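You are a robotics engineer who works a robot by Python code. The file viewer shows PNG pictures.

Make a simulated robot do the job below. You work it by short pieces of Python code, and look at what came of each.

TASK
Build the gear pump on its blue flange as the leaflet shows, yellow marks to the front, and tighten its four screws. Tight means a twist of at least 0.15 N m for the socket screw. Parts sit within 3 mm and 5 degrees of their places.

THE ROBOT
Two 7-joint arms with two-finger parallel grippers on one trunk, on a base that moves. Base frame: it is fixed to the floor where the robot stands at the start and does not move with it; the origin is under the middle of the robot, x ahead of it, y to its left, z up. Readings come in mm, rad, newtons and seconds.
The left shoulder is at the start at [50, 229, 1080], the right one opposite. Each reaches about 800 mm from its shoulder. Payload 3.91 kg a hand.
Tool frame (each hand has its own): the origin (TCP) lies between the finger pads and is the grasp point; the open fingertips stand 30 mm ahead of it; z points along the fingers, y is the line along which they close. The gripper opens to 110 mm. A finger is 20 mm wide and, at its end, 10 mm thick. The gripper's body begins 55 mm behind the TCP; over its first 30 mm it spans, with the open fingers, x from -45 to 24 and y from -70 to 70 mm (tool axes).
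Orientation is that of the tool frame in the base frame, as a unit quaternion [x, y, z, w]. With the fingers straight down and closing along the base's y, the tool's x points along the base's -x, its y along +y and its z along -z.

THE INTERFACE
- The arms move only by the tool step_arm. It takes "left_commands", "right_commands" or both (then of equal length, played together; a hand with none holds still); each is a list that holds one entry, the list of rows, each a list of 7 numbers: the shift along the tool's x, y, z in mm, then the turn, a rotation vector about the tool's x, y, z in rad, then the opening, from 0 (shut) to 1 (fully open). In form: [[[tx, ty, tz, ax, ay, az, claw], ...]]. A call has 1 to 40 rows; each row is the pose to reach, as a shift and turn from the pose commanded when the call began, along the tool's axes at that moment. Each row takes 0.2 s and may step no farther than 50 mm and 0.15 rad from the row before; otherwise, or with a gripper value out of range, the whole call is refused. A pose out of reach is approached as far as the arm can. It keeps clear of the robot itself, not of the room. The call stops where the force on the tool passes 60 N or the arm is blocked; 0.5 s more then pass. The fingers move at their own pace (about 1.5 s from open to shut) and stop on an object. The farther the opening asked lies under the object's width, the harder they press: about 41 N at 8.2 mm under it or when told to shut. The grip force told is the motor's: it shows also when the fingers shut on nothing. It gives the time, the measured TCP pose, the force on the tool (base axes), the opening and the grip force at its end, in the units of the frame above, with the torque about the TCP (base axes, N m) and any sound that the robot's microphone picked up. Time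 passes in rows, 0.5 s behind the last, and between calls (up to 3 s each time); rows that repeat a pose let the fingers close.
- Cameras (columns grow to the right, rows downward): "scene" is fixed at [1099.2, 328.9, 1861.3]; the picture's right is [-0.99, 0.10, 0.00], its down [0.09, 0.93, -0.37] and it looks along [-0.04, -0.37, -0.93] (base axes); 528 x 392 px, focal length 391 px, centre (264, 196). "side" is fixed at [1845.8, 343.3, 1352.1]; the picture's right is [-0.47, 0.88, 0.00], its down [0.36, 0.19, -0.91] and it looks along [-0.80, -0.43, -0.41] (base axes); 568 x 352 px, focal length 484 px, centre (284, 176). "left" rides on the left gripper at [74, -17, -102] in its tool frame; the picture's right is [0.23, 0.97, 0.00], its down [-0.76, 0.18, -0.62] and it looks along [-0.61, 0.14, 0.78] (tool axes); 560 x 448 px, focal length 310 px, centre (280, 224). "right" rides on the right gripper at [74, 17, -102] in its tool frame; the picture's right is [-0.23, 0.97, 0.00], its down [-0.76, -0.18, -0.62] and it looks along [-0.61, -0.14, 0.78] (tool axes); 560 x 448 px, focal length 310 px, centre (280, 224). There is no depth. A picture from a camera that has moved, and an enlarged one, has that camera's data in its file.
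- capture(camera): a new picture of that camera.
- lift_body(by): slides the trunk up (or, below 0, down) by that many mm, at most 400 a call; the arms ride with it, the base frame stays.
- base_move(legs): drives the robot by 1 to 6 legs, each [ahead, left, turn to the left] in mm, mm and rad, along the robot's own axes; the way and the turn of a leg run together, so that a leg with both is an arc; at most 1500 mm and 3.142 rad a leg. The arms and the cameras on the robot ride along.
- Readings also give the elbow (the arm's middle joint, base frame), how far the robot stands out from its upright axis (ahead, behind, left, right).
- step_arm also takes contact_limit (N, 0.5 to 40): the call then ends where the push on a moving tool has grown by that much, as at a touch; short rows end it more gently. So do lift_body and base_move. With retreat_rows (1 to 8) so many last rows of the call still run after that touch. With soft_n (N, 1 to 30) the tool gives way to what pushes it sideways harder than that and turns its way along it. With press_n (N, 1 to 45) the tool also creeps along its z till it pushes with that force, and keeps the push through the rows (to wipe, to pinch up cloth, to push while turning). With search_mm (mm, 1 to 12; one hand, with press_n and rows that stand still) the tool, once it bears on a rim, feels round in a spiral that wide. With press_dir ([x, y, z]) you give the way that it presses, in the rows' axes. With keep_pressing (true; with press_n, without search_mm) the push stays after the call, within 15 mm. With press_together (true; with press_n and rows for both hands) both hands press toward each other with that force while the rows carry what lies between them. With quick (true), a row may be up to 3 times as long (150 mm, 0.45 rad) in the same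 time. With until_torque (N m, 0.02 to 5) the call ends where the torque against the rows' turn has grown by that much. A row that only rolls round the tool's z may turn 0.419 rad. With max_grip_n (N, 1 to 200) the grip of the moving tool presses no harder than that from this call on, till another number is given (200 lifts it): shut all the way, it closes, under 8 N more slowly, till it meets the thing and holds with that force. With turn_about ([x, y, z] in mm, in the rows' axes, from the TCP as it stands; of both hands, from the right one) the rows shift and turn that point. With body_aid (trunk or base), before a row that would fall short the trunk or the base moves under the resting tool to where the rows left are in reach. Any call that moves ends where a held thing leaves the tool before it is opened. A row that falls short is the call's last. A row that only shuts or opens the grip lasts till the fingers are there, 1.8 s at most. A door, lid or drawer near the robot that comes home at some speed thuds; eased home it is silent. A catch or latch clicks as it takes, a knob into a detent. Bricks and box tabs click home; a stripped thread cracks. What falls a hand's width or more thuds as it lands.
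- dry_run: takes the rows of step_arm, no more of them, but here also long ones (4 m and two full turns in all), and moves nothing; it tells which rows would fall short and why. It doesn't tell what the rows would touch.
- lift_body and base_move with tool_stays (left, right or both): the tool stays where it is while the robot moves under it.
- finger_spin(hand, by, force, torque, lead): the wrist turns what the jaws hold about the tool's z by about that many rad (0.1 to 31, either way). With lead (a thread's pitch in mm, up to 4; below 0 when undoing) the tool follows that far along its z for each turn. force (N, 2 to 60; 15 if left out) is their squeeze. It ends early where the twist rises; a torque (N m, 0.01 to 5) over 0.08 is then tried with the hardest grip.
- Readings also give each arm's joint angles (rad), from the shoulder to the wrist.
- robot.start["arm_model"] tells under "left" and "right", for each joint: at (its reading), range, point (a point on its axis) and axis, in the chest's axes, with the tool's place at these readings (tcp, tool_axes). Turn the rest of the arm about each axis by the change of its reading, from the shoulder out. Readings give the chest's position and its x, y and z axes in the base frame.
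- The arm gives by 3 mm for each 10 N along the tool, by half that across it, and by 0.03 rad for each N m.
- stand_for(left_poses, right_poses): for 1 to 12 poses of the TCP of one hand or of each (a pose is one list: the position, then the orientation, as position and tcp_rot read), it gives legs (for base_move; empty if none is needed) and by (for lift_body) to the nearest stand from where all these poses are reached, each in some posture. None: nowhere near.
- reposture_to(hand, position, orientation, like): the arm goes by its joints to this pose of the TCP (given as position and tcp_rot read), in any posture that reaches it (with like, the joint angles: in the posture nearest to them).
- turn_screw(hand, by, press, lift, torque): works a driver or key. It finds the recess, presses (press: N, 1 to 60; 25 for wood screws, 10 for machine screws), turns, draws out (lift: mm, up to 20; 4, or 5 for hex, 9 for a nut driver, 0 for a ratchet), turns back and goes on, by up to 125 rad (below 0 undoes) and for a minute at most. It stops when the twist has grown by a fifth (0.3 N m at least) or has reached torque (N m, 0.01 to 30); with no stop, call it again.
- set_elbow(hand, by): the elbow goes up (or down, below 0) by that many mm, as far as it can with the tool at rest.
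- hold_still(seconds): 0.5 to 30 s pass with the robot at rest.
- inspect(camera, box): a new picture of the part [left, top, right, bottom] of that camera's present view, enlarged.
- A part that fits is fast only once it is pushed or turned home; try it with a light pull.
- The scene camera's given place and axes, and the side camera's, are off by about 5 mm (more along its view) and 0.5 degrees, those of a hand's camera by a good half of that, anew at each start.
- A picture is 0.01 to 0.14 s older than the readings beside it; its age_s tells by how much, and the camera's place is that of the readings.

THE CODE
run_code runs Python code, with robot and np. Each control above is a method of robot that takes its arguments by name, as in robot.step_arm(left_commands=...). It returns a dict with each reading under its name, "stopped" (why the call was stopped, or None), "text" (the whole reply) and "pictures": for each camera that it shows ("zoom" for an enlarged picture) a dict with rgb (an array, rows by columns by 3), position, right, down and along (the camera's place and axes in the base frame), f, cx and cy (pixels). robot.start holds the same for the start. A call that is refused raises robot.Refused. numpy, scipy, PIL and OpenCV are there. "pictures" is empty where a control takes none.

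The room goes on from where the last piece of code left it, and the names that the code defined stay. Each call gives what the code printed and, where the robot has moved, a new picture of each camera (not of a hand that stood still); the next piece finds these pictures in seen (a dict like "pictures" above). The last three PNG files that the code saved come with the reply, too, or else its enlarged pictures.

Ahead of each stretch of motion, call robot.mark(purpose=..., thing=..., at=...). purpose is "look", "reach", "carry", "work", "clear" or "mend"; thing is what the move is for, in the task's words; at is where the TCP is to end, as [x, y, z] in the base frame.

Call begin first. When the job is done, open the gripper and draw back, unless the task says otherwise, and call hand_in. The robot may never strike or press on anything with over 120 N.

Request:
begin()

```text
The code runs in /workdir/runs/start0.
t: 0.0
left_position: [396.6, 125.8, 1075.4]
left_tcp_rot: [-0.002, 1.0, 0.0, 0.0]
left_wrist_force: [0.0, -0.5, 0.4]
left_ft_torque: [-0.01, -0.02, 0.0]
left_gripper_width: 110.2
left_finger_force: 0.0
left_joint angles: [1.899, 0.618, -1.367, 1.813, -1.201, 1.876, -1.859]
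left_elbow: [300.4, 393.3, 1170.3]
right_position: [381.0, -169.0, 1078.2]
right_tcp_rot: [-0.001, 1.0, 0.0, 0.001]
right_wrist_force: [0.0, 0.2, 0.0]
right_ft_torque: [0.02, 0.0, 0.0]
right_gripper_width: 109.9
right_finger_force: 0.1
right_joint angles: [1.761, 0.726, -1.168, 1.909, -1.234, 2.011, -1.854]
right_elbow: [288.1, -419.7, 1136.5]
trunk travel left (down, up): [-300.0, 203.0]
robot x, y, heading: [1.8, -1.7, 0.0]
stands out: [442.0, 295.0, 456.0, 489.0]
chest position: [-0.3, -0.3, 1080.4]
chest axes: [[1.0, 0.0, 0.0], [0.0, 1.0, 0.0], [0.0, 0.0, 1.0]]
at 0 s; pictures: scene, right, left, side
```

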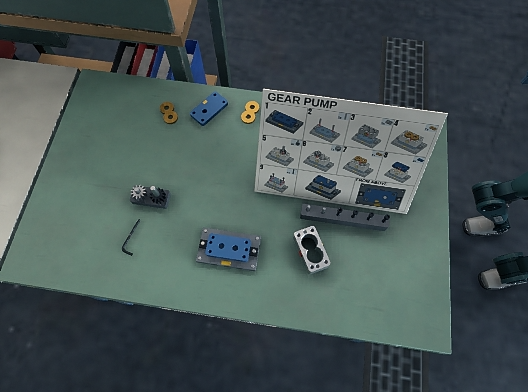

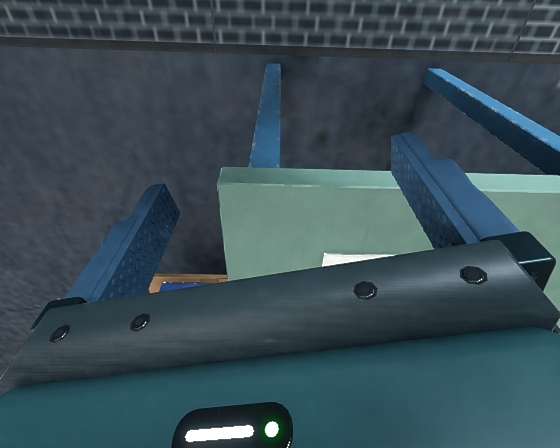

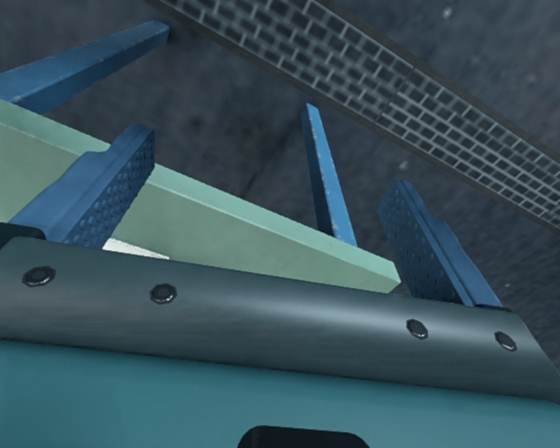

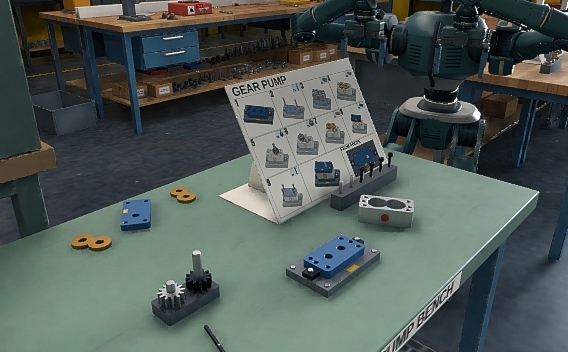

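```python
print(robot.start.keys())
print(robot.start['text'])
print(robot.start['arm_model'])
from PIL import Image
def save(p,name,scale=1):
    im=Image.fromarray(np.array(p['rgb']).astype(np.uint8))
    if scale!=1: im=im.resize((int(im.width*scale),int(im.height*scale)),Image.LANCZOS)
    im.save(name)
r=robot.inspect(camera='scene',box=[250,80,450,220])
print(r['text'])
z=r['pictures']['zoom']; print({k:v for k,v in z.items() if k!='rgb'}, z['rgb'].shape)
r=robot.inspect(camera='side',box=[215,50,405,230])
```

```text
dict_keys(['stopped', 'text', 't', 'left_position', 'left_tcp_rot', 'left_wrist_force', 'left_ft_torque', 'left_gripper_width', 'left_finger_force', 'left_joint angles', 'left_elbow', 'right_position', 'right_tcp_rot', 'right_wrist_force', 'right_ft_torque', 'right_gripper_width', 'right_finger_force', 'right_joint angles', 'right_elbow', 'trunk travel left (down, up)', 'robot x, y, heading', 'stands out', 'chest position', 'chest axes', 'pictures', 'arm_model'])
t: 0.0
left_position: [396.6, 125.8, 1075.4]
left_tcp_rot: [-0.002, 1.0, 0.0, 0.0]
left_wrist_force: [0.0, -0.5, 0.4]
left_ft_torque: [-0.01, -0.02, 0.0]
left_gripper_width: 110.2
left_finger_force: 0.0
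left_joint angles: [1.899, 0.618, -1.367, 1.813, -1.201, 1.876, -1.859]
left_elbow: [300.4, 393.3, 1170.3]
right_position: [381.0, -169.0, 1078.2]
right_tcp_rot: [-0.001, 1.0, 0.0, 0.001]
right_wrist_force: [0.0, 0.2, 0.0]
right_ft_torque: [0.02, 0.0, 0.0]
right_gripper_width: 109.9
right_finger_force: 0.1
right_joint angles: [1.761, 0.726, -1.168, 1.909, -1.234, 2.011, -1.854]
right_elbow: [288.1, -419.7, 1136.5]
trunk travel left (down, up): [-300.0, 203.0]
robot x, y, heading: [1.8, -1.7, 0.0]
stands out: [442.0, 295.0, 456.0, 489.0]
chest position: [-0.3, -0.3, 1080.4]
chest axes: [[1.0, 0.0, 0.0], [0.0, 1.0, 0.0], [0.0, 0.0, 1.0]]
{'left': {'at': [1.89979, 0.61732, -1.36589, 1.8134, -1.20009, 1.87675, -1.85825], 'range': [[-1.15192, 2.96706], [-0.40143, 2.56563], [-2.56563, 2.56563], [0.03491, 2.51327], [-2.86234, 2.86234], [-2.00713, 2.00713], [-3.00197, 3.00197]], 'point': [[50.0, 164.6, 0.0], [50.0, 229.0, 0.0], [121.8, 282.8, 24.5], [298.6, 392.5, 89.2], [341.9, 312.1, 125.0], [397.3, 125.7, 186.5], [397.3, 125.7, 131.5]], 'axis': [[0.0, -1.0, 0.0], [-0.323, 0.0, 0.9464], [-0.7717, -0.5789, -0.2634], [0.4278, -0.1659, -0.8885], [-0.2715, 0.9141, -0.3013], [0.9586, 0.2848, 0.0005], [-0.0005, 0.0, 1.0]], 'slides': [False, False, False, False, False, False, False], 'tcp': [397.4, 125.7, -3.5], 'tool_axes': [[-1.0, -0.0014, -0.0005], [-0.0014, 1.0, 0.0], [0.0005, 0.0, -1.0]]}, 'right': {'at': [1.76069, 0.72658, -1.16745, 1.90991, -1.23342, 2.00992, -1.85267], 'range': [[-1.15192, 2.96706], [-0.40143, 2.56563], [-2.56563, 2.56563], [0.03491, 2.51327], [-2.86234, 2.86234], [-2.00713, 2.00713], [-3.00197, 3.00197]], 'point': [[50.0, -164.6, 0.0], [50.0, -229.0, 0.0], [118.3, -290.8, 13.1], [288.1, -421.2, 53.8], [329.6, -345.7, 100.6], [381.0, -168.3, 187.3], [381.0, -168.3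, 132.3]], 'axis': [[0.0, -1.0, 0.0], [0.1888, 0.0, -0.982], [0.734, -0.6643, 0.1411], [-0.4296, -0.2933, 0.854], [0.2518, 0.8693, 0.4253], [-0.9605, 0.2783, -0.0001], [0.0001, 0.0, -1.0]], 'slides': [False, False, False, False, False, False, False], 'tcp': [381.0, -168.3, -2.7], 'tool_axes': [[-1.0, 0.0001, -0.0001], [0.0001, 1.0, 0.0], [0.0001, 0.0, -1.0]]}}
2.64 times; it has an f, cx and cy of its own
{'position': array([1099.2,  328.9, 1861.3]), 'right': array([-0.995 ,  0.0997,  0.    ]), 'down': array([ 0.0927,  0.9252, -0.368 ]), 'along': array([-0.0367, -0.3662, -0.9298]), 'f': 1033.2, 'cx': 37.0, 'cy': 317.4, 'age_s': 0.024} (392, 528, 3)
at 0 s; pictures: 002_zoom.png, 003_zoom.png
```

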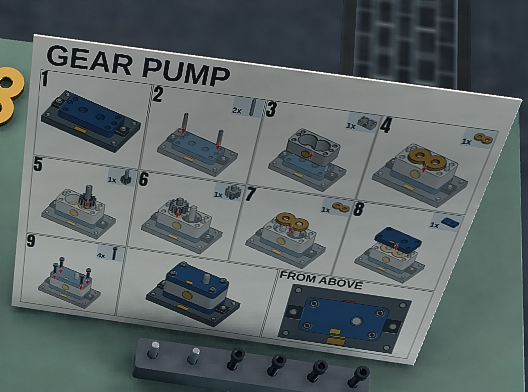

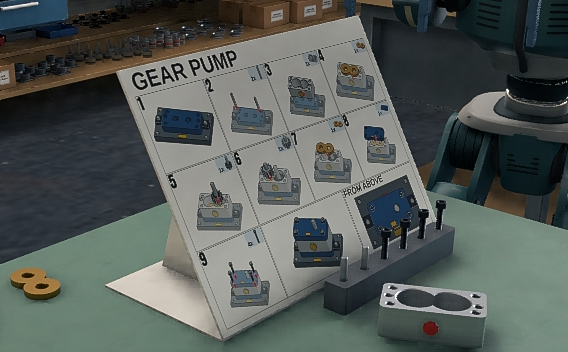

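```python
def zoom(cam,box,name=None,scale=2):
    r=robot.inspect(camera=cam,box=box)
    p=r['pictures']['zoom']
    if name: save(p,name,scale)
    return p
zoom('scene',[258,100,350,168],'a.png')
zoom('scene',[345,110,437,178],'b.png')
zoom('scene',[252,145,344,213],'c.png')
```

```text
at 0 s; pictures: a.png, b.png, c.png
```

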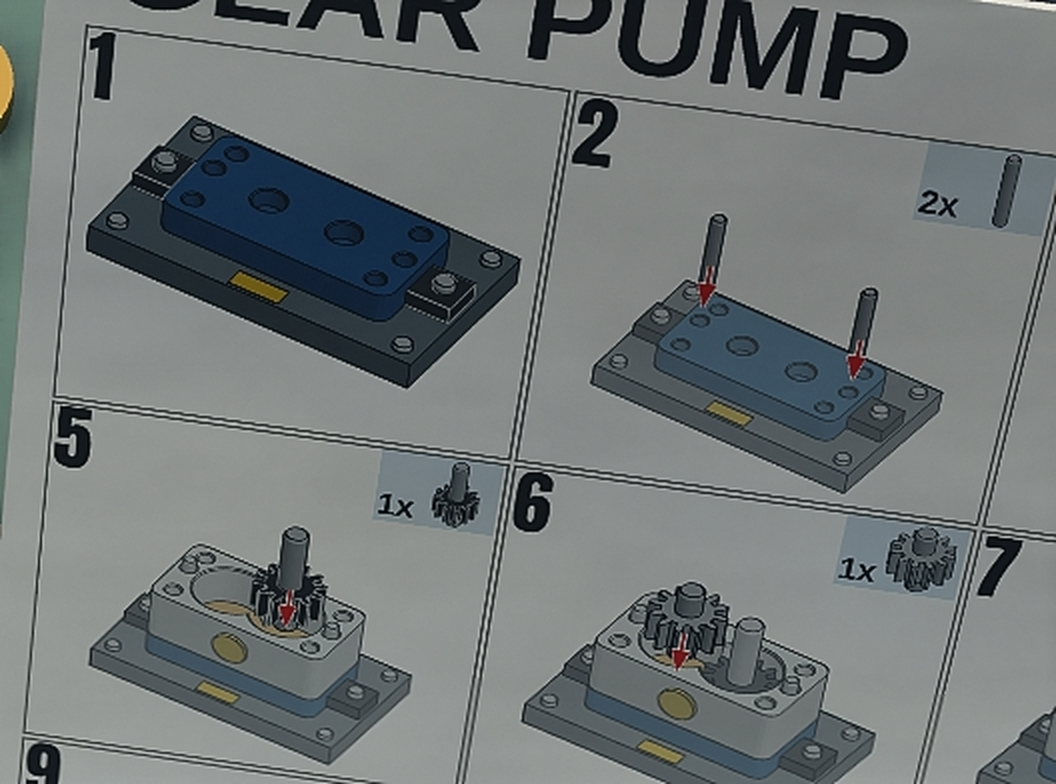

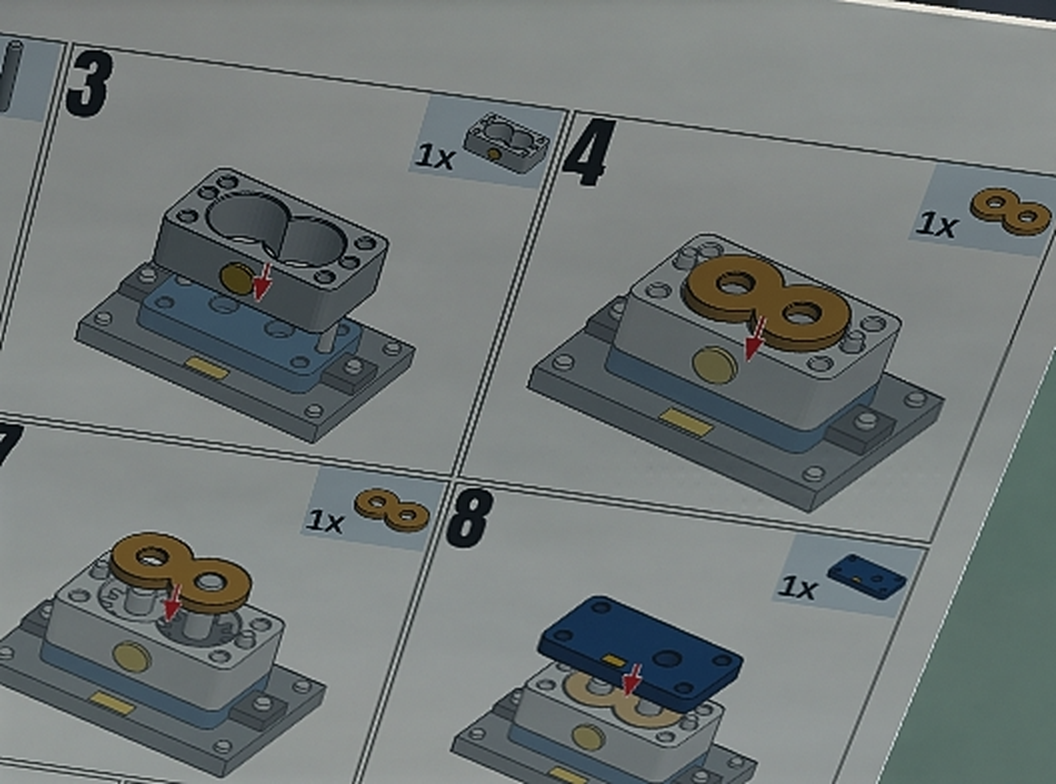

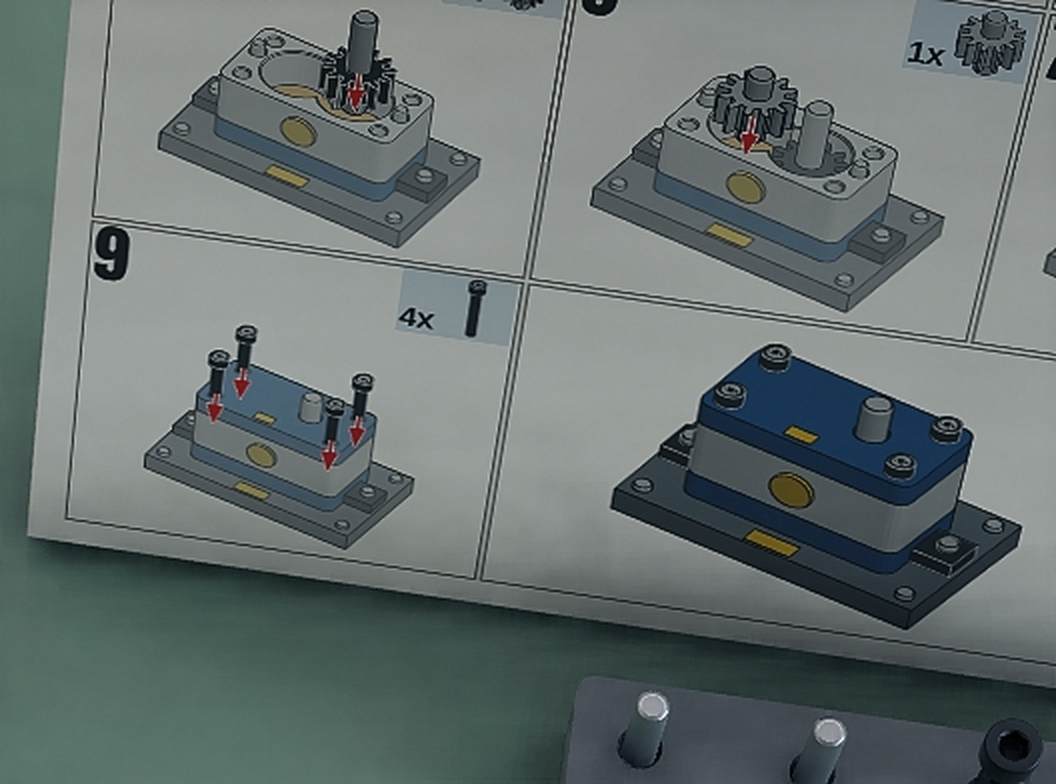

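```python
zoom('scene',[330,165,422,233],'a.png')
zoom('scene',[185,213,273,279],'b.png')
zoom('scene',[270,213,358,279],'c.png')
```

```text
at 0 s; pictures: a.png, b.png, c.png
```

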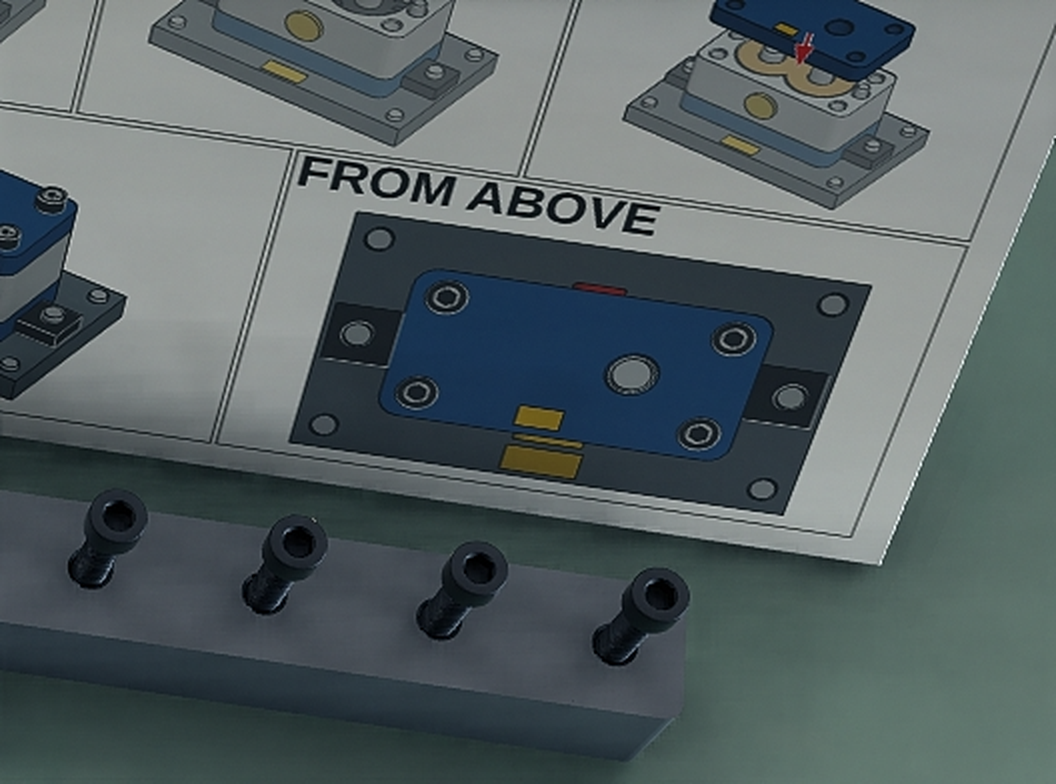

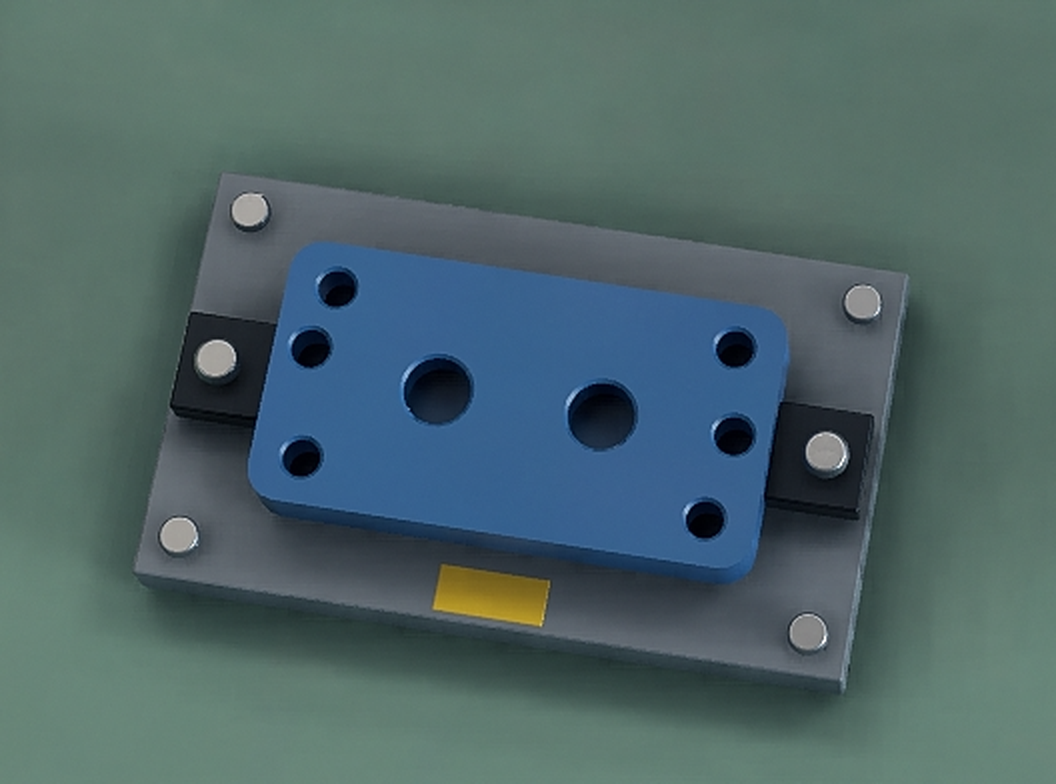

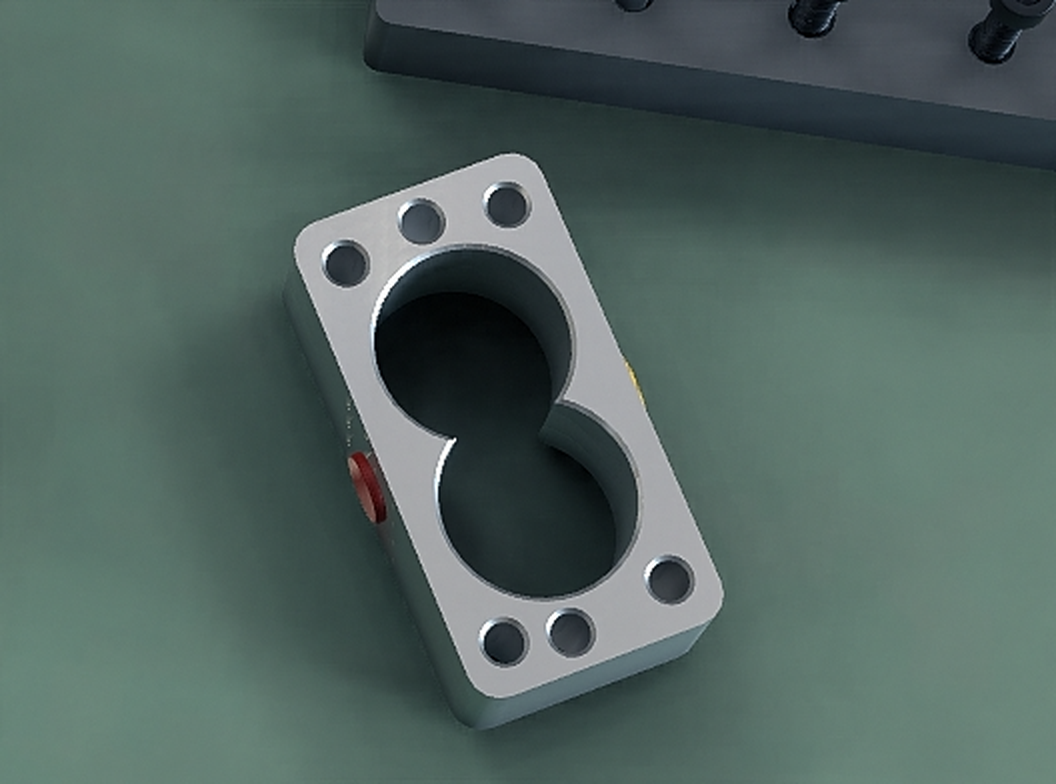

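```python
zoom('scene',[100,175,210,260],'a.png')
zoom('scene',[150,70,270,150],'b.png')
zoom('scene',[295,180,395,250],'c.png')
```

```text
at 0 s; pictures: a.png, b.png, c.png
```

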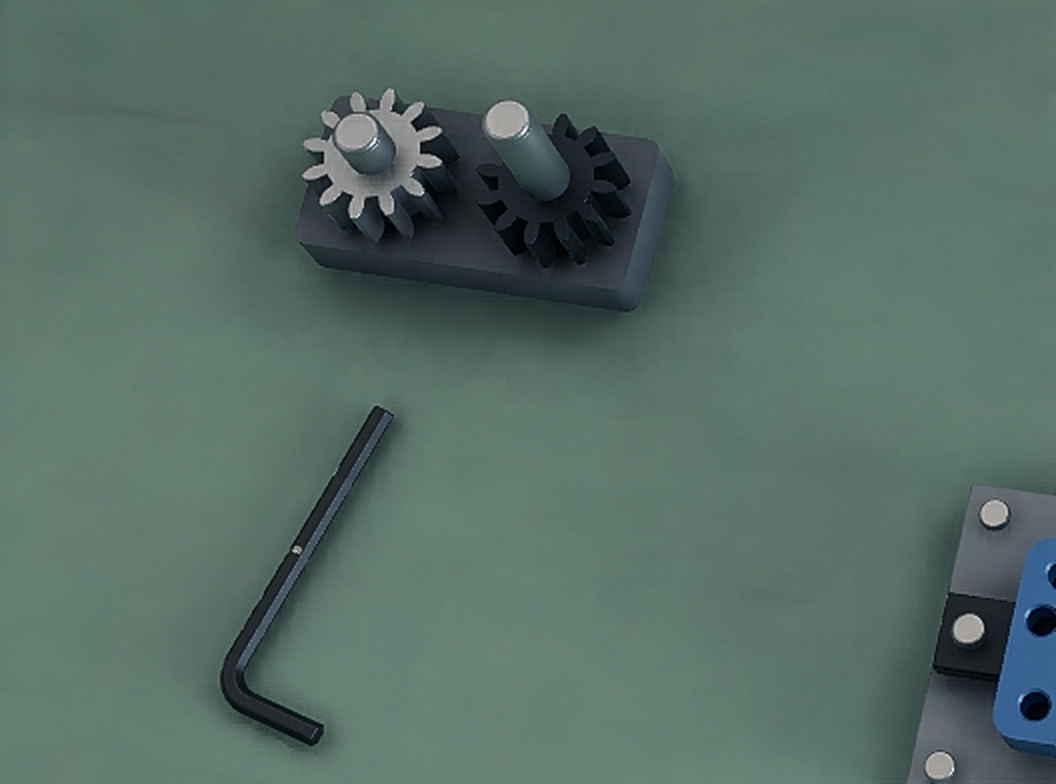

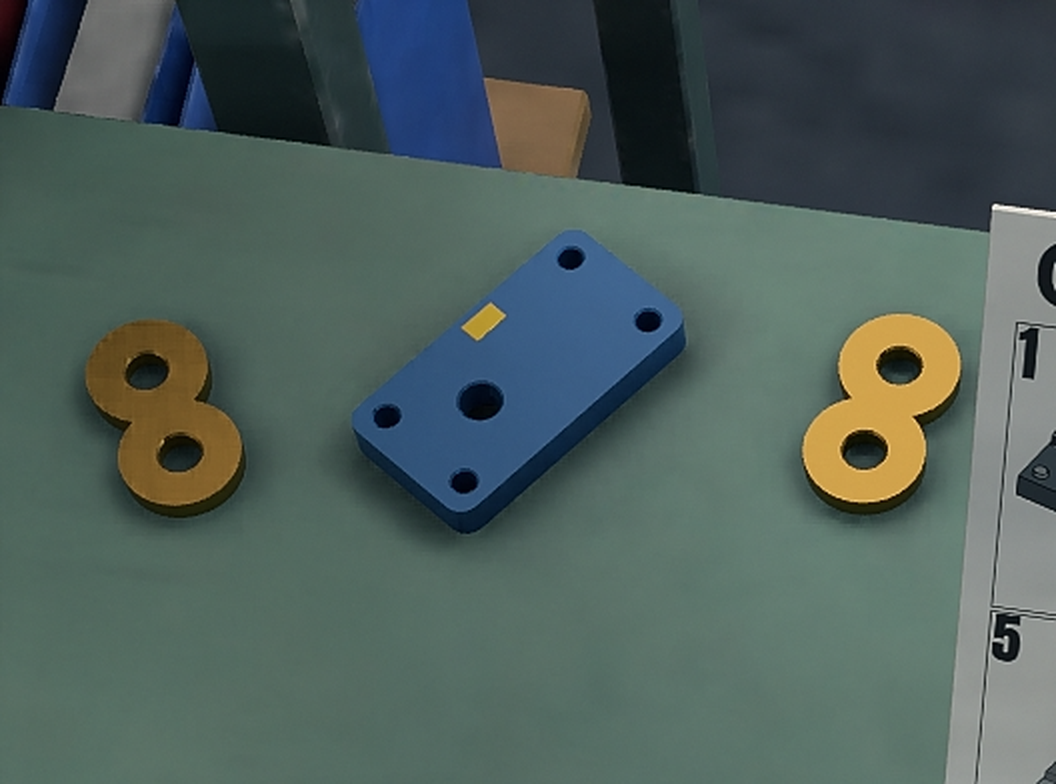

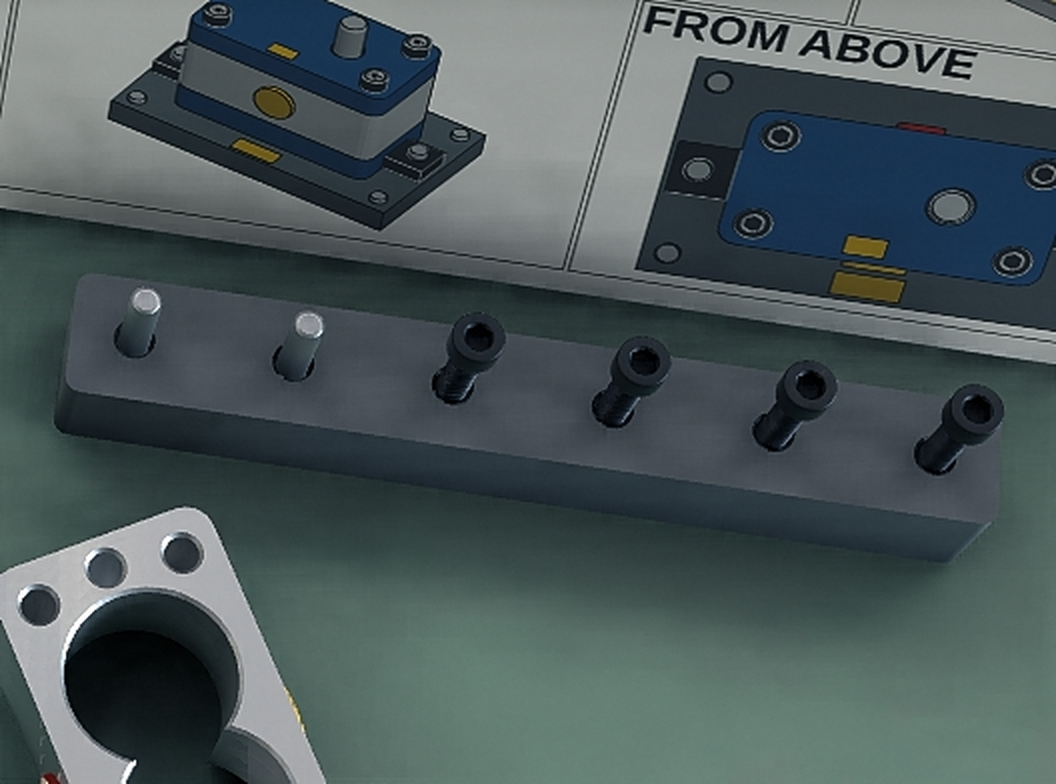

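```python
zoom('side',[280,225,385,300],'a.png')
zoom('side',[135,240,255,352],'b.png')
zoom('side',[320,145,425,235],'c.png')
```

```text
at 0 s; pictures: a.png, b.png, c.png
```

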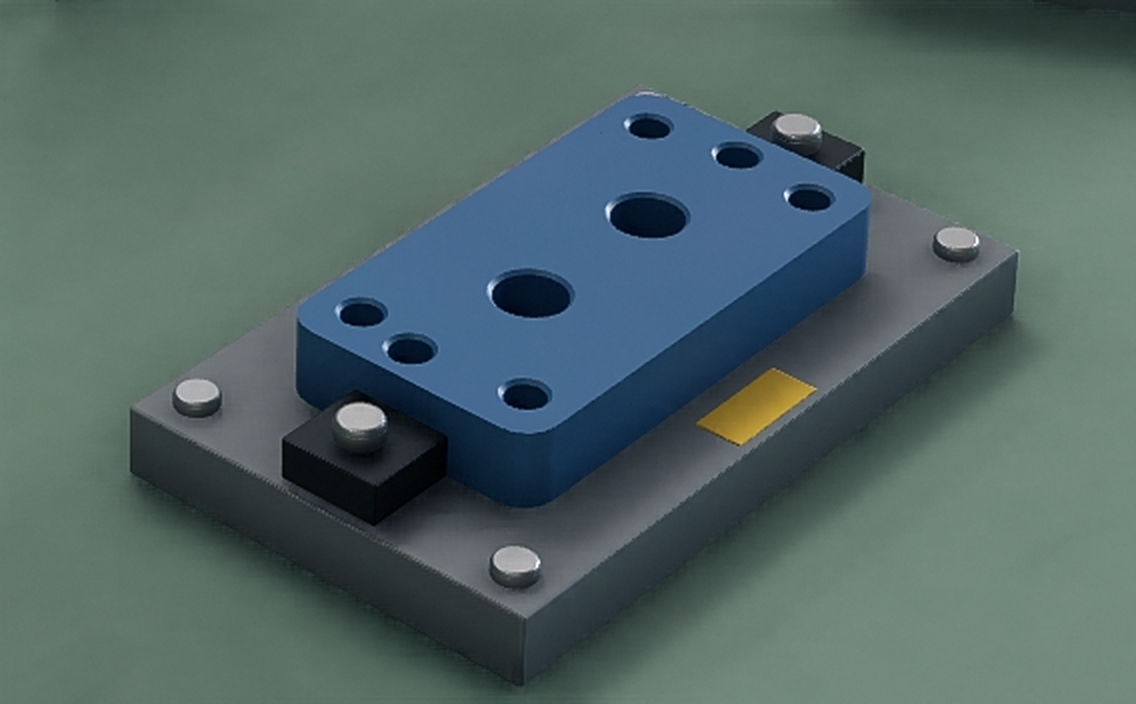

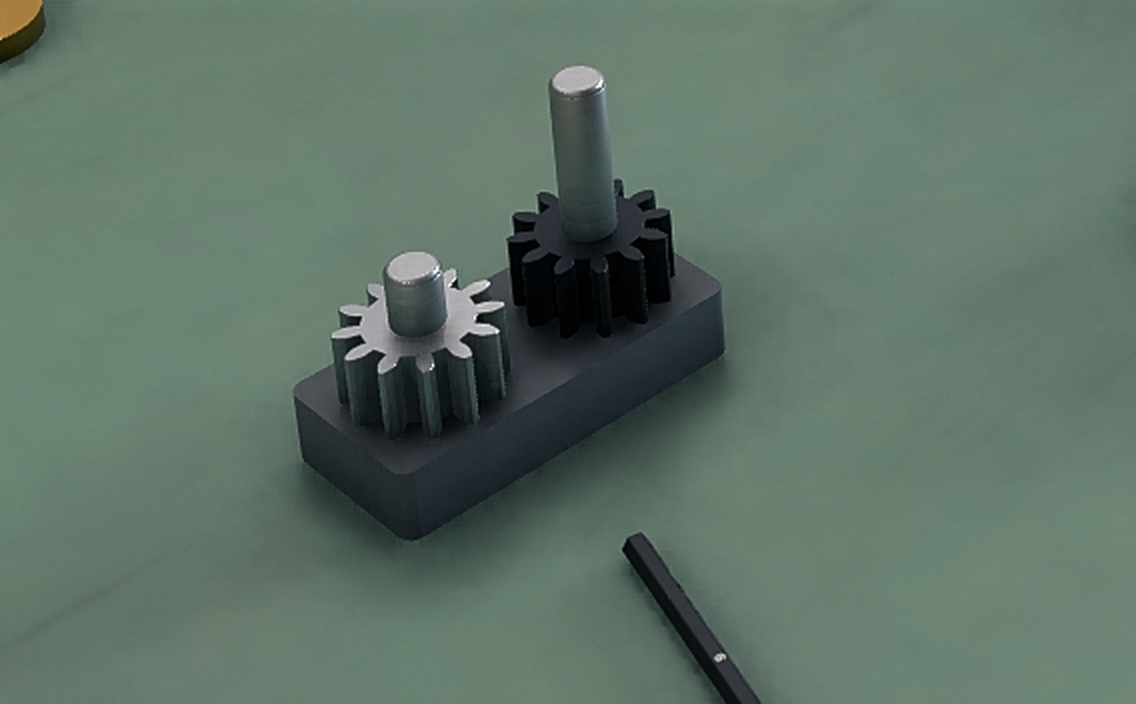

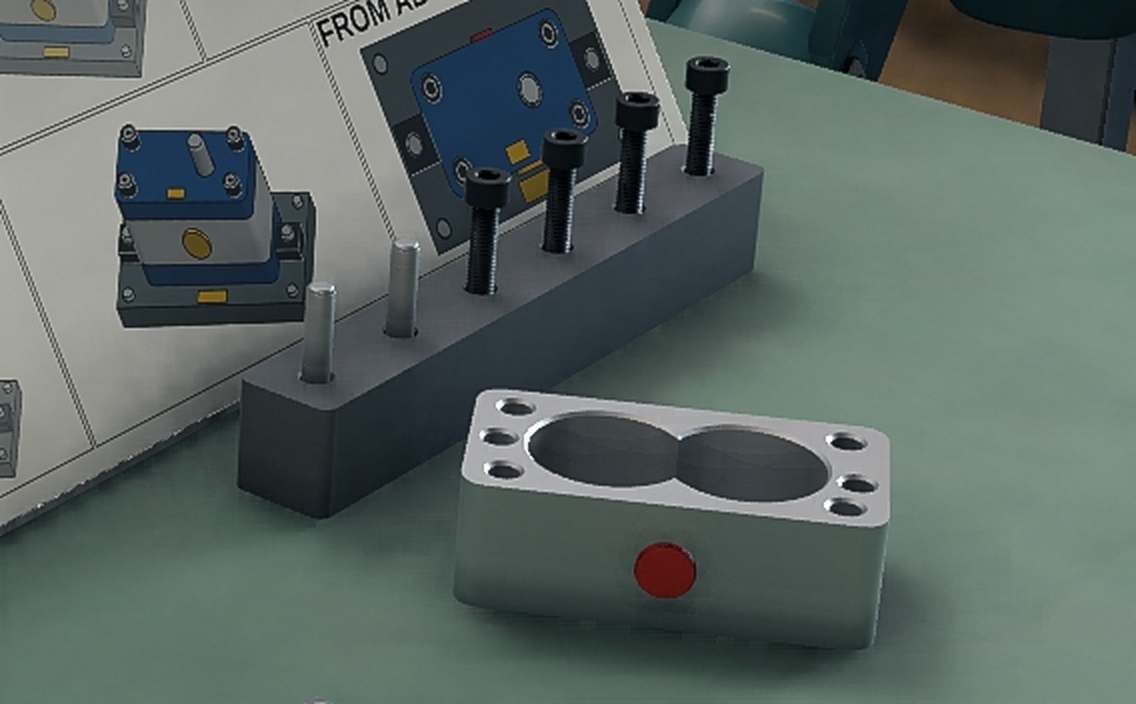

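```python
import cv2
from scipy.spatial.transform import Rotation as Rot
from scipy.optimize import least_squares
np.set_printoptions(precision=2,suppress=True,linewidth=150)
def ray(p,u,v):
    d=np.array(p['along'])+np.array(p['right'])*(u-p['cx'])/p['f']+np.array(p['down'])*(v-p['cy'])/p['f']
    return np.array(p['position'],float),d/np.linalg.norm(d)
def onz(p,u,v,z):
    o,d=ray(p,u,v); return o+d*(z-o[2])/d[2]
def proj(p,X):
    X=np.array(X,float)-np.array(p['position'])
    z=X@np.array(p['along'])
    return np.stack([p['cx']+p['f']*(X@np.array(p['right']))/z,p['cy']+p['f']*(X@np.array(p['down']))/z],-1)
def tri(*rs):
    A=np.zeros((3,3));b=np.zeros(3)
    for o,d in rs:
        M=np.eye(3)-np.outer(d,d);A+=M;b+=M@o
    X=np.linalg.solve(A,b)
    return X,[round(float(np.linalg.norm(np.cross(X-o,d))),2) for o,d in rs]
Z={}
Z['sc_fl']=zoom('scene',[185,213,273,279])
Z['sd_fl']=zoom('side',[280,225,385,300])
Z['sc_body']=zoom('scene',[270,213,358,279])
Z['sd_rack']=zoom('side',[320,145,425,235])
Z['sc_rack']=zoom('scene',[295,180,395,250])
Z['sc_gear']=zoom('scene',[100,175,210,260])
Z['sd_gear']=zoom('side',[135,240,255,352])
Z['sc_back']=zoom('scene',[150,70,270,150])
Z['sd_back']=zoom('side',[60,175,210,265],'a.png')
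def T(a,ua,b,ub): return tri(ray(Z[a],ua[0]/2,ua[1]/2),ray(Z[b],ub[0]/2,ub[1]/2))
fl=[((337,286),(361,312)),((310,346),(411,348)),((300,456),(525,394)),((437,389),(531,292)),((602,414),(648,215)),((735,347),(648,126)),((733,434),(737,155)),((705,518),(810,198))]
for a,b in fl: print('flange',*T('sc_fl',a,'sd_fl',b))
for a,b in [((135,572),(524,617)),((222,173),(131,406)),((844,682),(1019,251))]: print('plate',*T('sc_fl',a,'sd_fl',b))
for a,b in [((145,299),(321,287)),((309,324),(406,244)),((478,332),(487,174)),((643,356),(564,134)),((809,380),(637,97)),((976,405),(707,62)),((135,340),(317,377)),((293,362),(400,331))]: print('rack',*T('sc_rack',a,'sd_rack',b))
for a,b in [((345,263),(502,469)),((421,221),(498,437)),((506,204),(515,407)),((669,579),(846,441)),((570,632),(857,483)),((504,641),(845,507))]: print('body',*T('sc_body',a,'sd_rack',b))
for a,b in [((355,131),(412,266)),((507,119),(577,79)),((384,409),(633,540))]: print('gear',*T('sc_gear',a,'sd_gear',b))
S0=robot.start['pictures']
print(tri(ray(S0['scene'],451,353),ray(S0['side'],538,192)))
for u in [(451,353),(0,281),(79,69),(447,118),(263,89),(447,112),(255,191),(406,214)]: print(u,onz(S0['scene'],*u,850))
print(tri(ray(S0['scene'],263,89),ray(S0['side'],222,87)))
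print(tri(ray(S0['scene'],447,112),ray(S0['side'],347,58)))
print(tri(ray(S0['scene'],255,191),ray(S0['side'],279,223)))
```

```text
flange [1202.6   47.   878.5] [4.3, 4.3]
flange [1209.12   60.03  878.72] [4.41, 4.41]
flange [1212.55   84.09  878.66] [4.38, 4.38]
flange [1182.34   72.29  878.87] [4.33, 4.33]
flange [1147.3    81.38  878.59] [4.41, 4.41]
flange [1117.5    69.41  878.74] [4.35, 4.35]
flange [1119.56   88.73  878.88] [4.48, 4.48]
flange [1127.08  106.45  878.59] [4.58, 4.58]
plate [1251.4   101.66  862.13] [4.1, 4.1]
plate [1228.57   13.17  862.37] [3.86, 3.86]
plate [1100.88  141.08  861.98] [4.47, 4.47]
rack [948.59  -1.02 910.29] [4.72, 4.72]
rack [909.68   9.27 910.02] [4.67, 4.67]
rack [871.17  18.77 919.13] [4.95, 4.95]
rack [832.8   29.01 919.6 ] [4.99, 4.99]
rack [794.25  39.07 919.59] [5.04, 5.04]
rack [755.63  49.26 919.45] [5.05, 5.05]
rack [948.28  -0.6  882.24] [4.42, 4.42]
rack [909.81   9.33 882.53] [4.51, 4.51]
body [982.04  65.77 885.01] [4.28, 4.28]
body [964.25  58.16 884.73] [4.47, 4.47]
body [945.3   56.27 884.93] [4.5, 4.5]
body [923.08 141.65 884.96] [4.7, 4.7]
body [945.63 150.65 884.93] [4.65, 4.65]
body [959.69 151.18 884.6 ] [4.73, 4.73]
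gear [1394.89  -97.97  902.9 ] [3.52, 3.52]
gear [1344.04  -84.65  931.17] [3.55, 3.55]
gear [1401.16  -31.56  850.65] [3.43, 3.43]
(array([651.13, 383.83, 844.7 ]), [5.34, 5.34])
(451, 353) [653.44 378.23 850.  ]
(0, 281) [1754.79   96.01  850.  ]
(79, 69) [1602.76 -561.52  850.  ]
(447, 118) [ 484.73 -266.17  850.  ]
(263, 89) [1026.63 -426.51  850.  ]
(447, 112) [ 478.97 -286.98  850.  ]
(255, 191) [1082.8   -86.85  850.  ]
(406, 214) [678.94  21.81 850.  ]
(array([1045.05, -229.54, 1111.96]), [1.12, 1.12])
(array([ 641.67, -119.2 , 1115.54]), [5.43, 5.43])
(array([1081.79,  -81.19,  853.01]), [4.23, 4.23])
at 0 s; pictures: a.png
```

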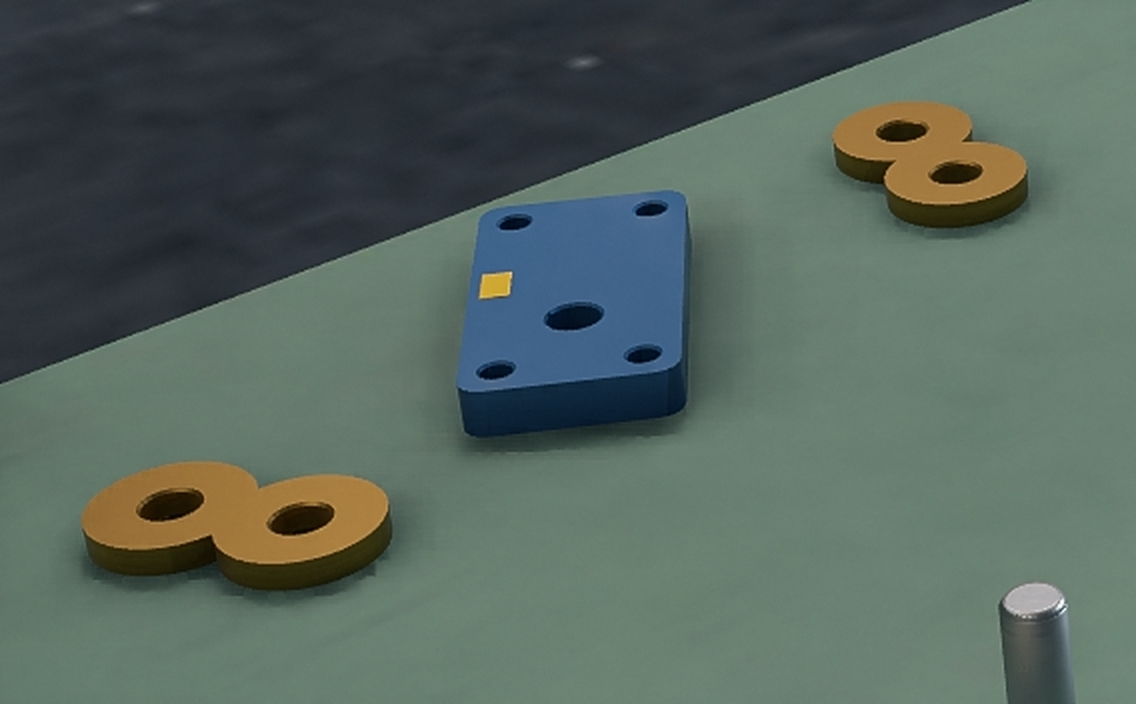

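```python
for a,b in [((147,370),(170,504)),((180,452),(301,518)),((570,257),(514,221)),((648,319),(651,207)),((386,415),(496,370)),((463,480),(643,354)),((480,399),(574,316)),((899,365),(902,130)),((864,449),(955,172))]: print('back',*T('sc_back',a,'sd_back',b))
def Rdown(yaw,tilt=0):
    # tool pointing down; yaw=0 -> tool x = -base x
    return Rot.from_euler('z',yaw)*Rot.from_quat([0,1,0,0])
def pose(p,R): return list(map(float,p))+list(map(float,R.as_quat()))
h=-1.824
for nm,P in [('flange',[1165,77,920]),('pin',[930,5,920]),('screw4',[755,49,920]),('gear',[1370,-90,920]),('bushA',[1340,-400,880]),('cover',[1220,-390,880]),('bushB',[1090,-350,880])]:
    for hand in ['left','right']:
        r=robot.stand_for(**{hand+'_poses':[pose(P,Rdown(h))]})
        print(nm,hand,r['text'])
save(S0['scene'],'a.png',2);save(S0['side'],'b.png',2)
zoom('side',[280,0,568,200],'c.png')
```

```text
back [1323.1  -381.11  855.57] [2.71, 2.71]
back [1312.14 -346.59  855.61] [2.89, 2.89]
back [1175.01 -407.48  862.84] [2.99, 2.99]
back [1149.6  -378.84  862.95] [3.26, 3.26]
back [1240.75 -349.71  862.02] [3.17, 3.17]
back [1215.71 -320.93  862.23] [3.38, 3.38]
back [1208.58 -352.63  862.22] [3.31, 3.31]
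back [1065.19 -355.58  857.01] [3.31, 3.31]
back [1080.05 -323.2   856.75] [3.35, 3.35]
flange left legs: [[900.0, -600.0, 0.0]]
by: 0.0
flange right legs: [[825.0, 675.0, 0.0]]
by: 0.0
pin left legs: [[375.0, 75.0, 0.0], [0.0, 0.0, -0.524]]
by: 0.0
pin right legs: [[375.0, 75.0, 0.0], [0.0, 0.0, 0.262]]
by: 0.0
screw4 left legs: [[225.0, -75.0, 0.0]]
by: 0.0
screw4 right legs: [[300.0, 75.0, 0.0]]
by: 0.0
gear left legs: [[900.0, -600.0, 0.0], [0.0, 0.0, -0.262]]
by: 0.0
gear right legs: [[1050.0, 525.0, 0.0]]
by: 0.0
bushA left legs: [[825.0, -600.0, 0.0]]
by: 0.0
bushA right legs: [[900.0, -600.0, 0.0], [0.0, 0.0, 0.524]]
by: 0.0
cover left legs: [[750.0, -600.0, 0.0]]
by: 0.0
cover right legs: [[750.0, -600.0, 0.0], [0.0, 0.0, 0.524]]
by: 0.0
bushB left legs: [[600.0, -600.0, 0.0]]
by: 0.0
bushB right legs: [[825.0, -600.0, 0.0], [0.0, 0.0, 0.262]]
by: 0.0
at 0 s; pictures: scene, side, a.png, b.png, c.png
```

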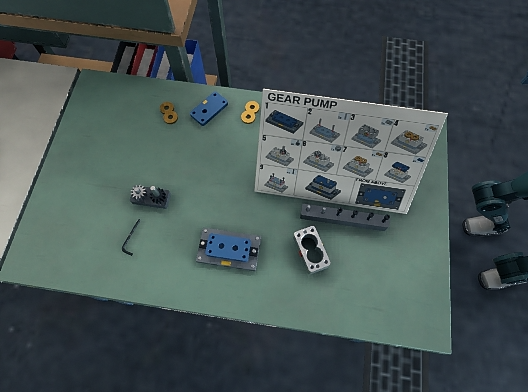

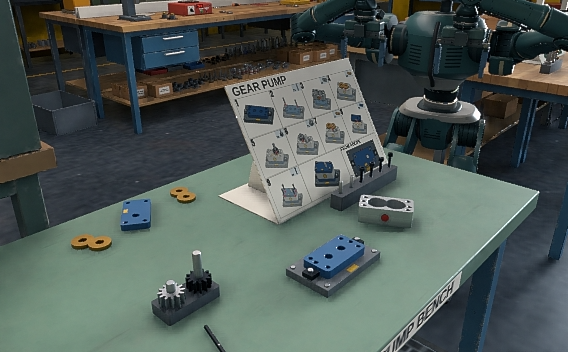

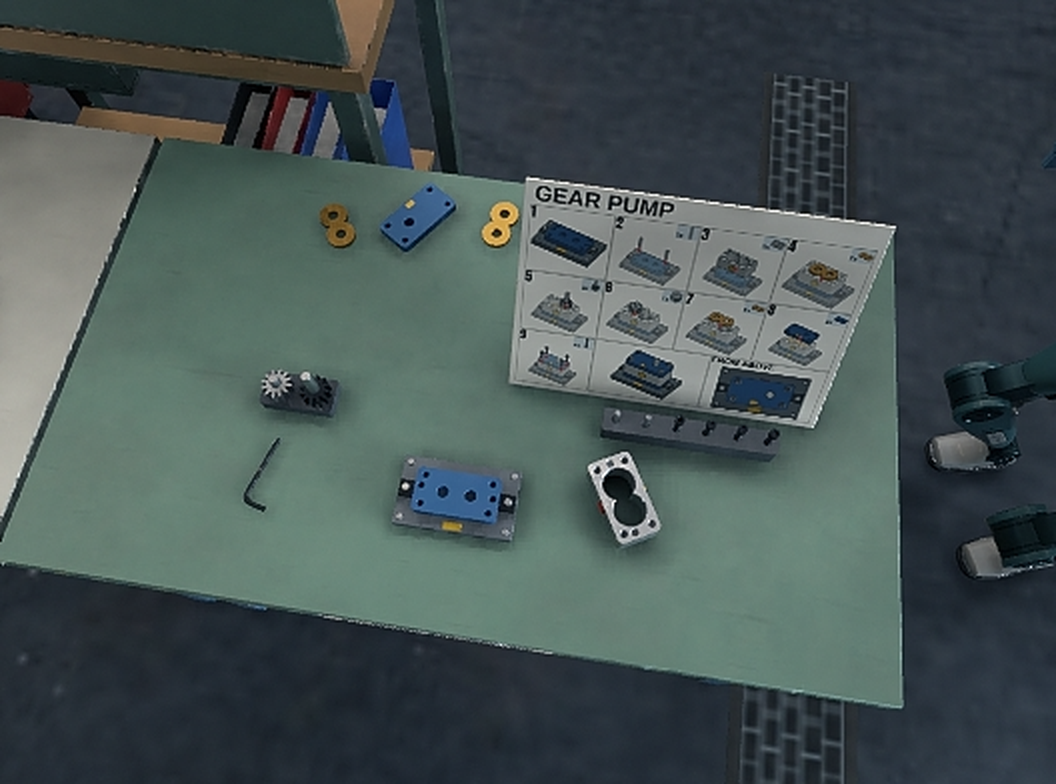

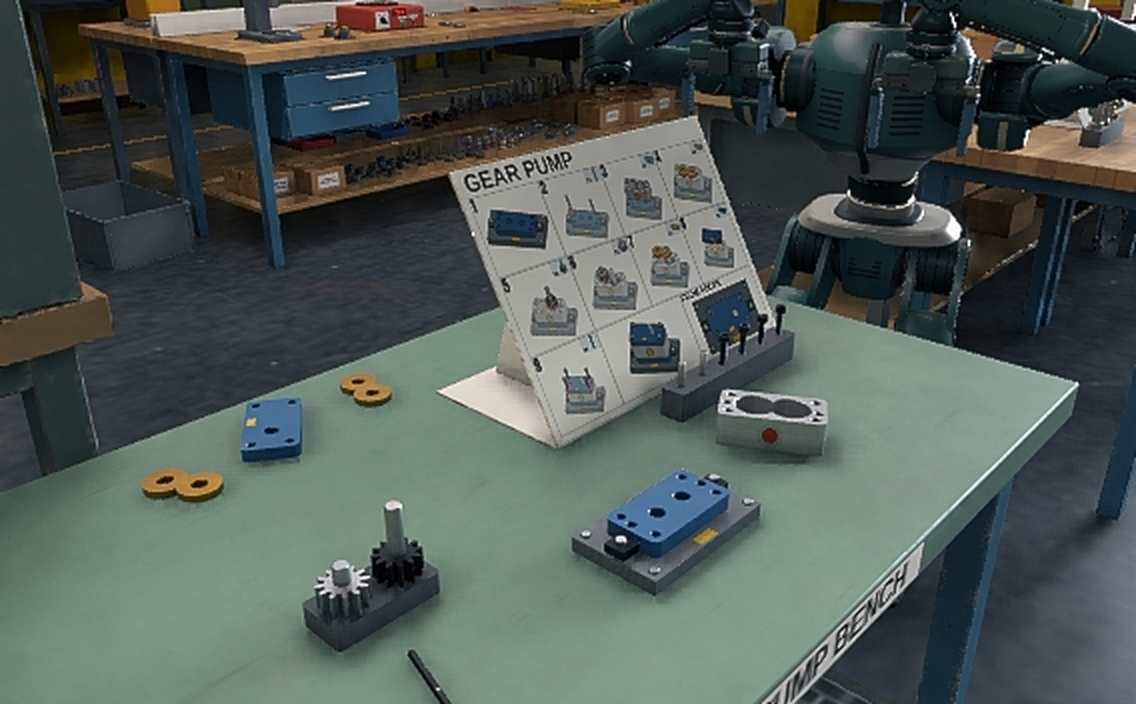

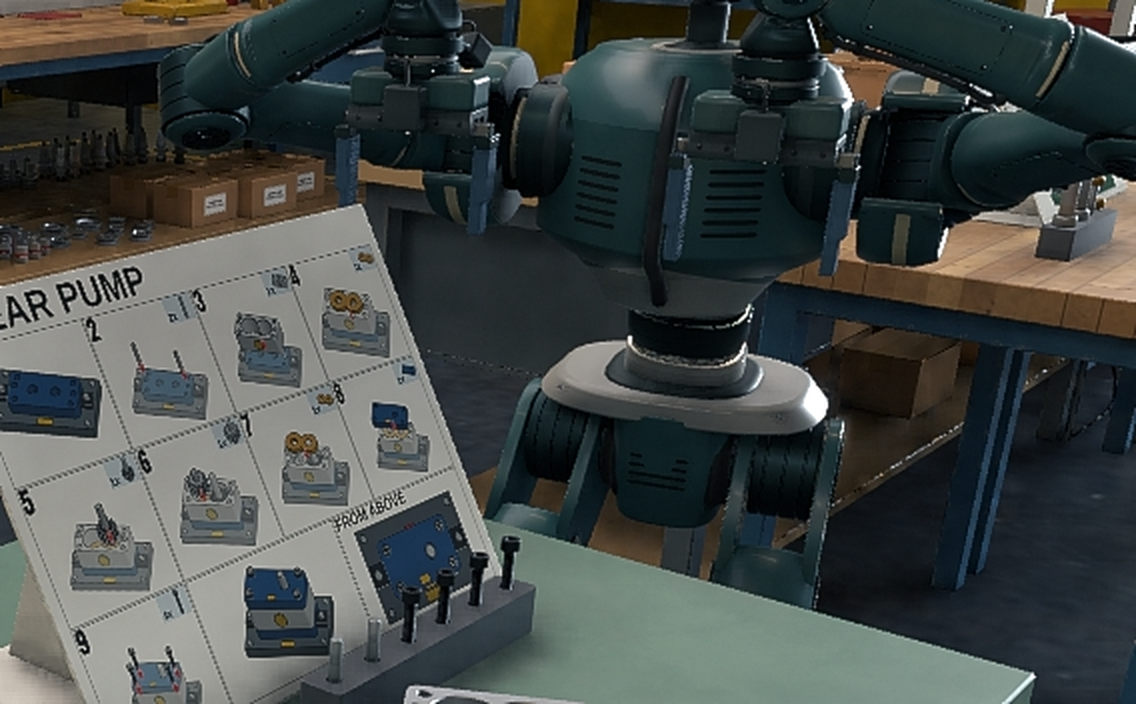

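```python
AM=robot.start['arm_model']
def fk(hand,q):
    m=AM[hand]; R=np.eye(3); t=np.zeros(3); pts=[]
    for i in range(7):
        a=np.array(m['axis'][i]);a=a/np.linalg.norm(a);p=np.array(m['point'][i])
        pts.append(R@p+t)
        Ri=Rot.from_rotvec(a*(q[i]-m['at'][i])).as_matrix()
        t=R@(p-Ri@p)+t; R=R@Ri
    return R@np.array(m['tcp'])+t, R@np.array(m['tool_axes']).T, pts
for hand in ['left','right']:
    q=np.array(AM[hand]['at']);
    for e in [0.035,0.2,0.4,0.6,0.8,2.3,2.51]:
        q[3]=e;p,R,pts=fk(hand,q);print(hand,e,np.linalg.norm(pts[5]-pts[1]).round(1),end='; ')
    print()
p=zoom('side',[385,60,505,180],'a.png')
def onx(p,u,v,x):
    o,d=ray(p,u,v); return o+d*(x-o[0])/d[0]
Z['robot']=p
for c in ['left','right']:
    print(c,[onz(S0[c],u,v,0).round(0) for u,v in [(0,0),(280,0),(559,0),(559,150),(559,290),(0,100),(0,300)]])
print([onz(S0['scene'],u,v,0).round(0) for u,v in [(0,391),(527,391),(215,70),(225,88)]])
```

```text
left 0.035 610.6; left 0.2 610.9; left 0.4 605.8; left 0.6 594.6; left 0.8 577.4; left 2.3 285.8; left 2.51 227.6; 
right 0.035 610.7; right 0.2 611.0; right 0.4 605.9; right 0.6 594.6; right 0.8 577.5; right 2.3 285.9; right 2.51 227.7; 
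left [array([ 578., -719.,    0.]), array([380., 123.,   0.]), array([183., 961.,   0.]), array([ 603., 1347.,    0.]), array([1349., 2031.,    0.]), array([ 909., -814.,    0.]), array([ 2204., -1190.,     0.])]
right [array([  167., -1004.,     0.]), array([ 363., -163.,    0.]), array([559., 677.,   0.]), array([1107.,  836.,    0.]), array([2080., 1118.,    0.]), array([  420., -1235.,     0.]), array([ 1409., -2141.,     0.])]
[array([2237.,  375.,    0.]), array([ -3., 599.,   0.]), array([ 1232., -1223.,     0.]), array([ 1182., -1090.,     0.])]
at 0 s; pictures: a.png
```

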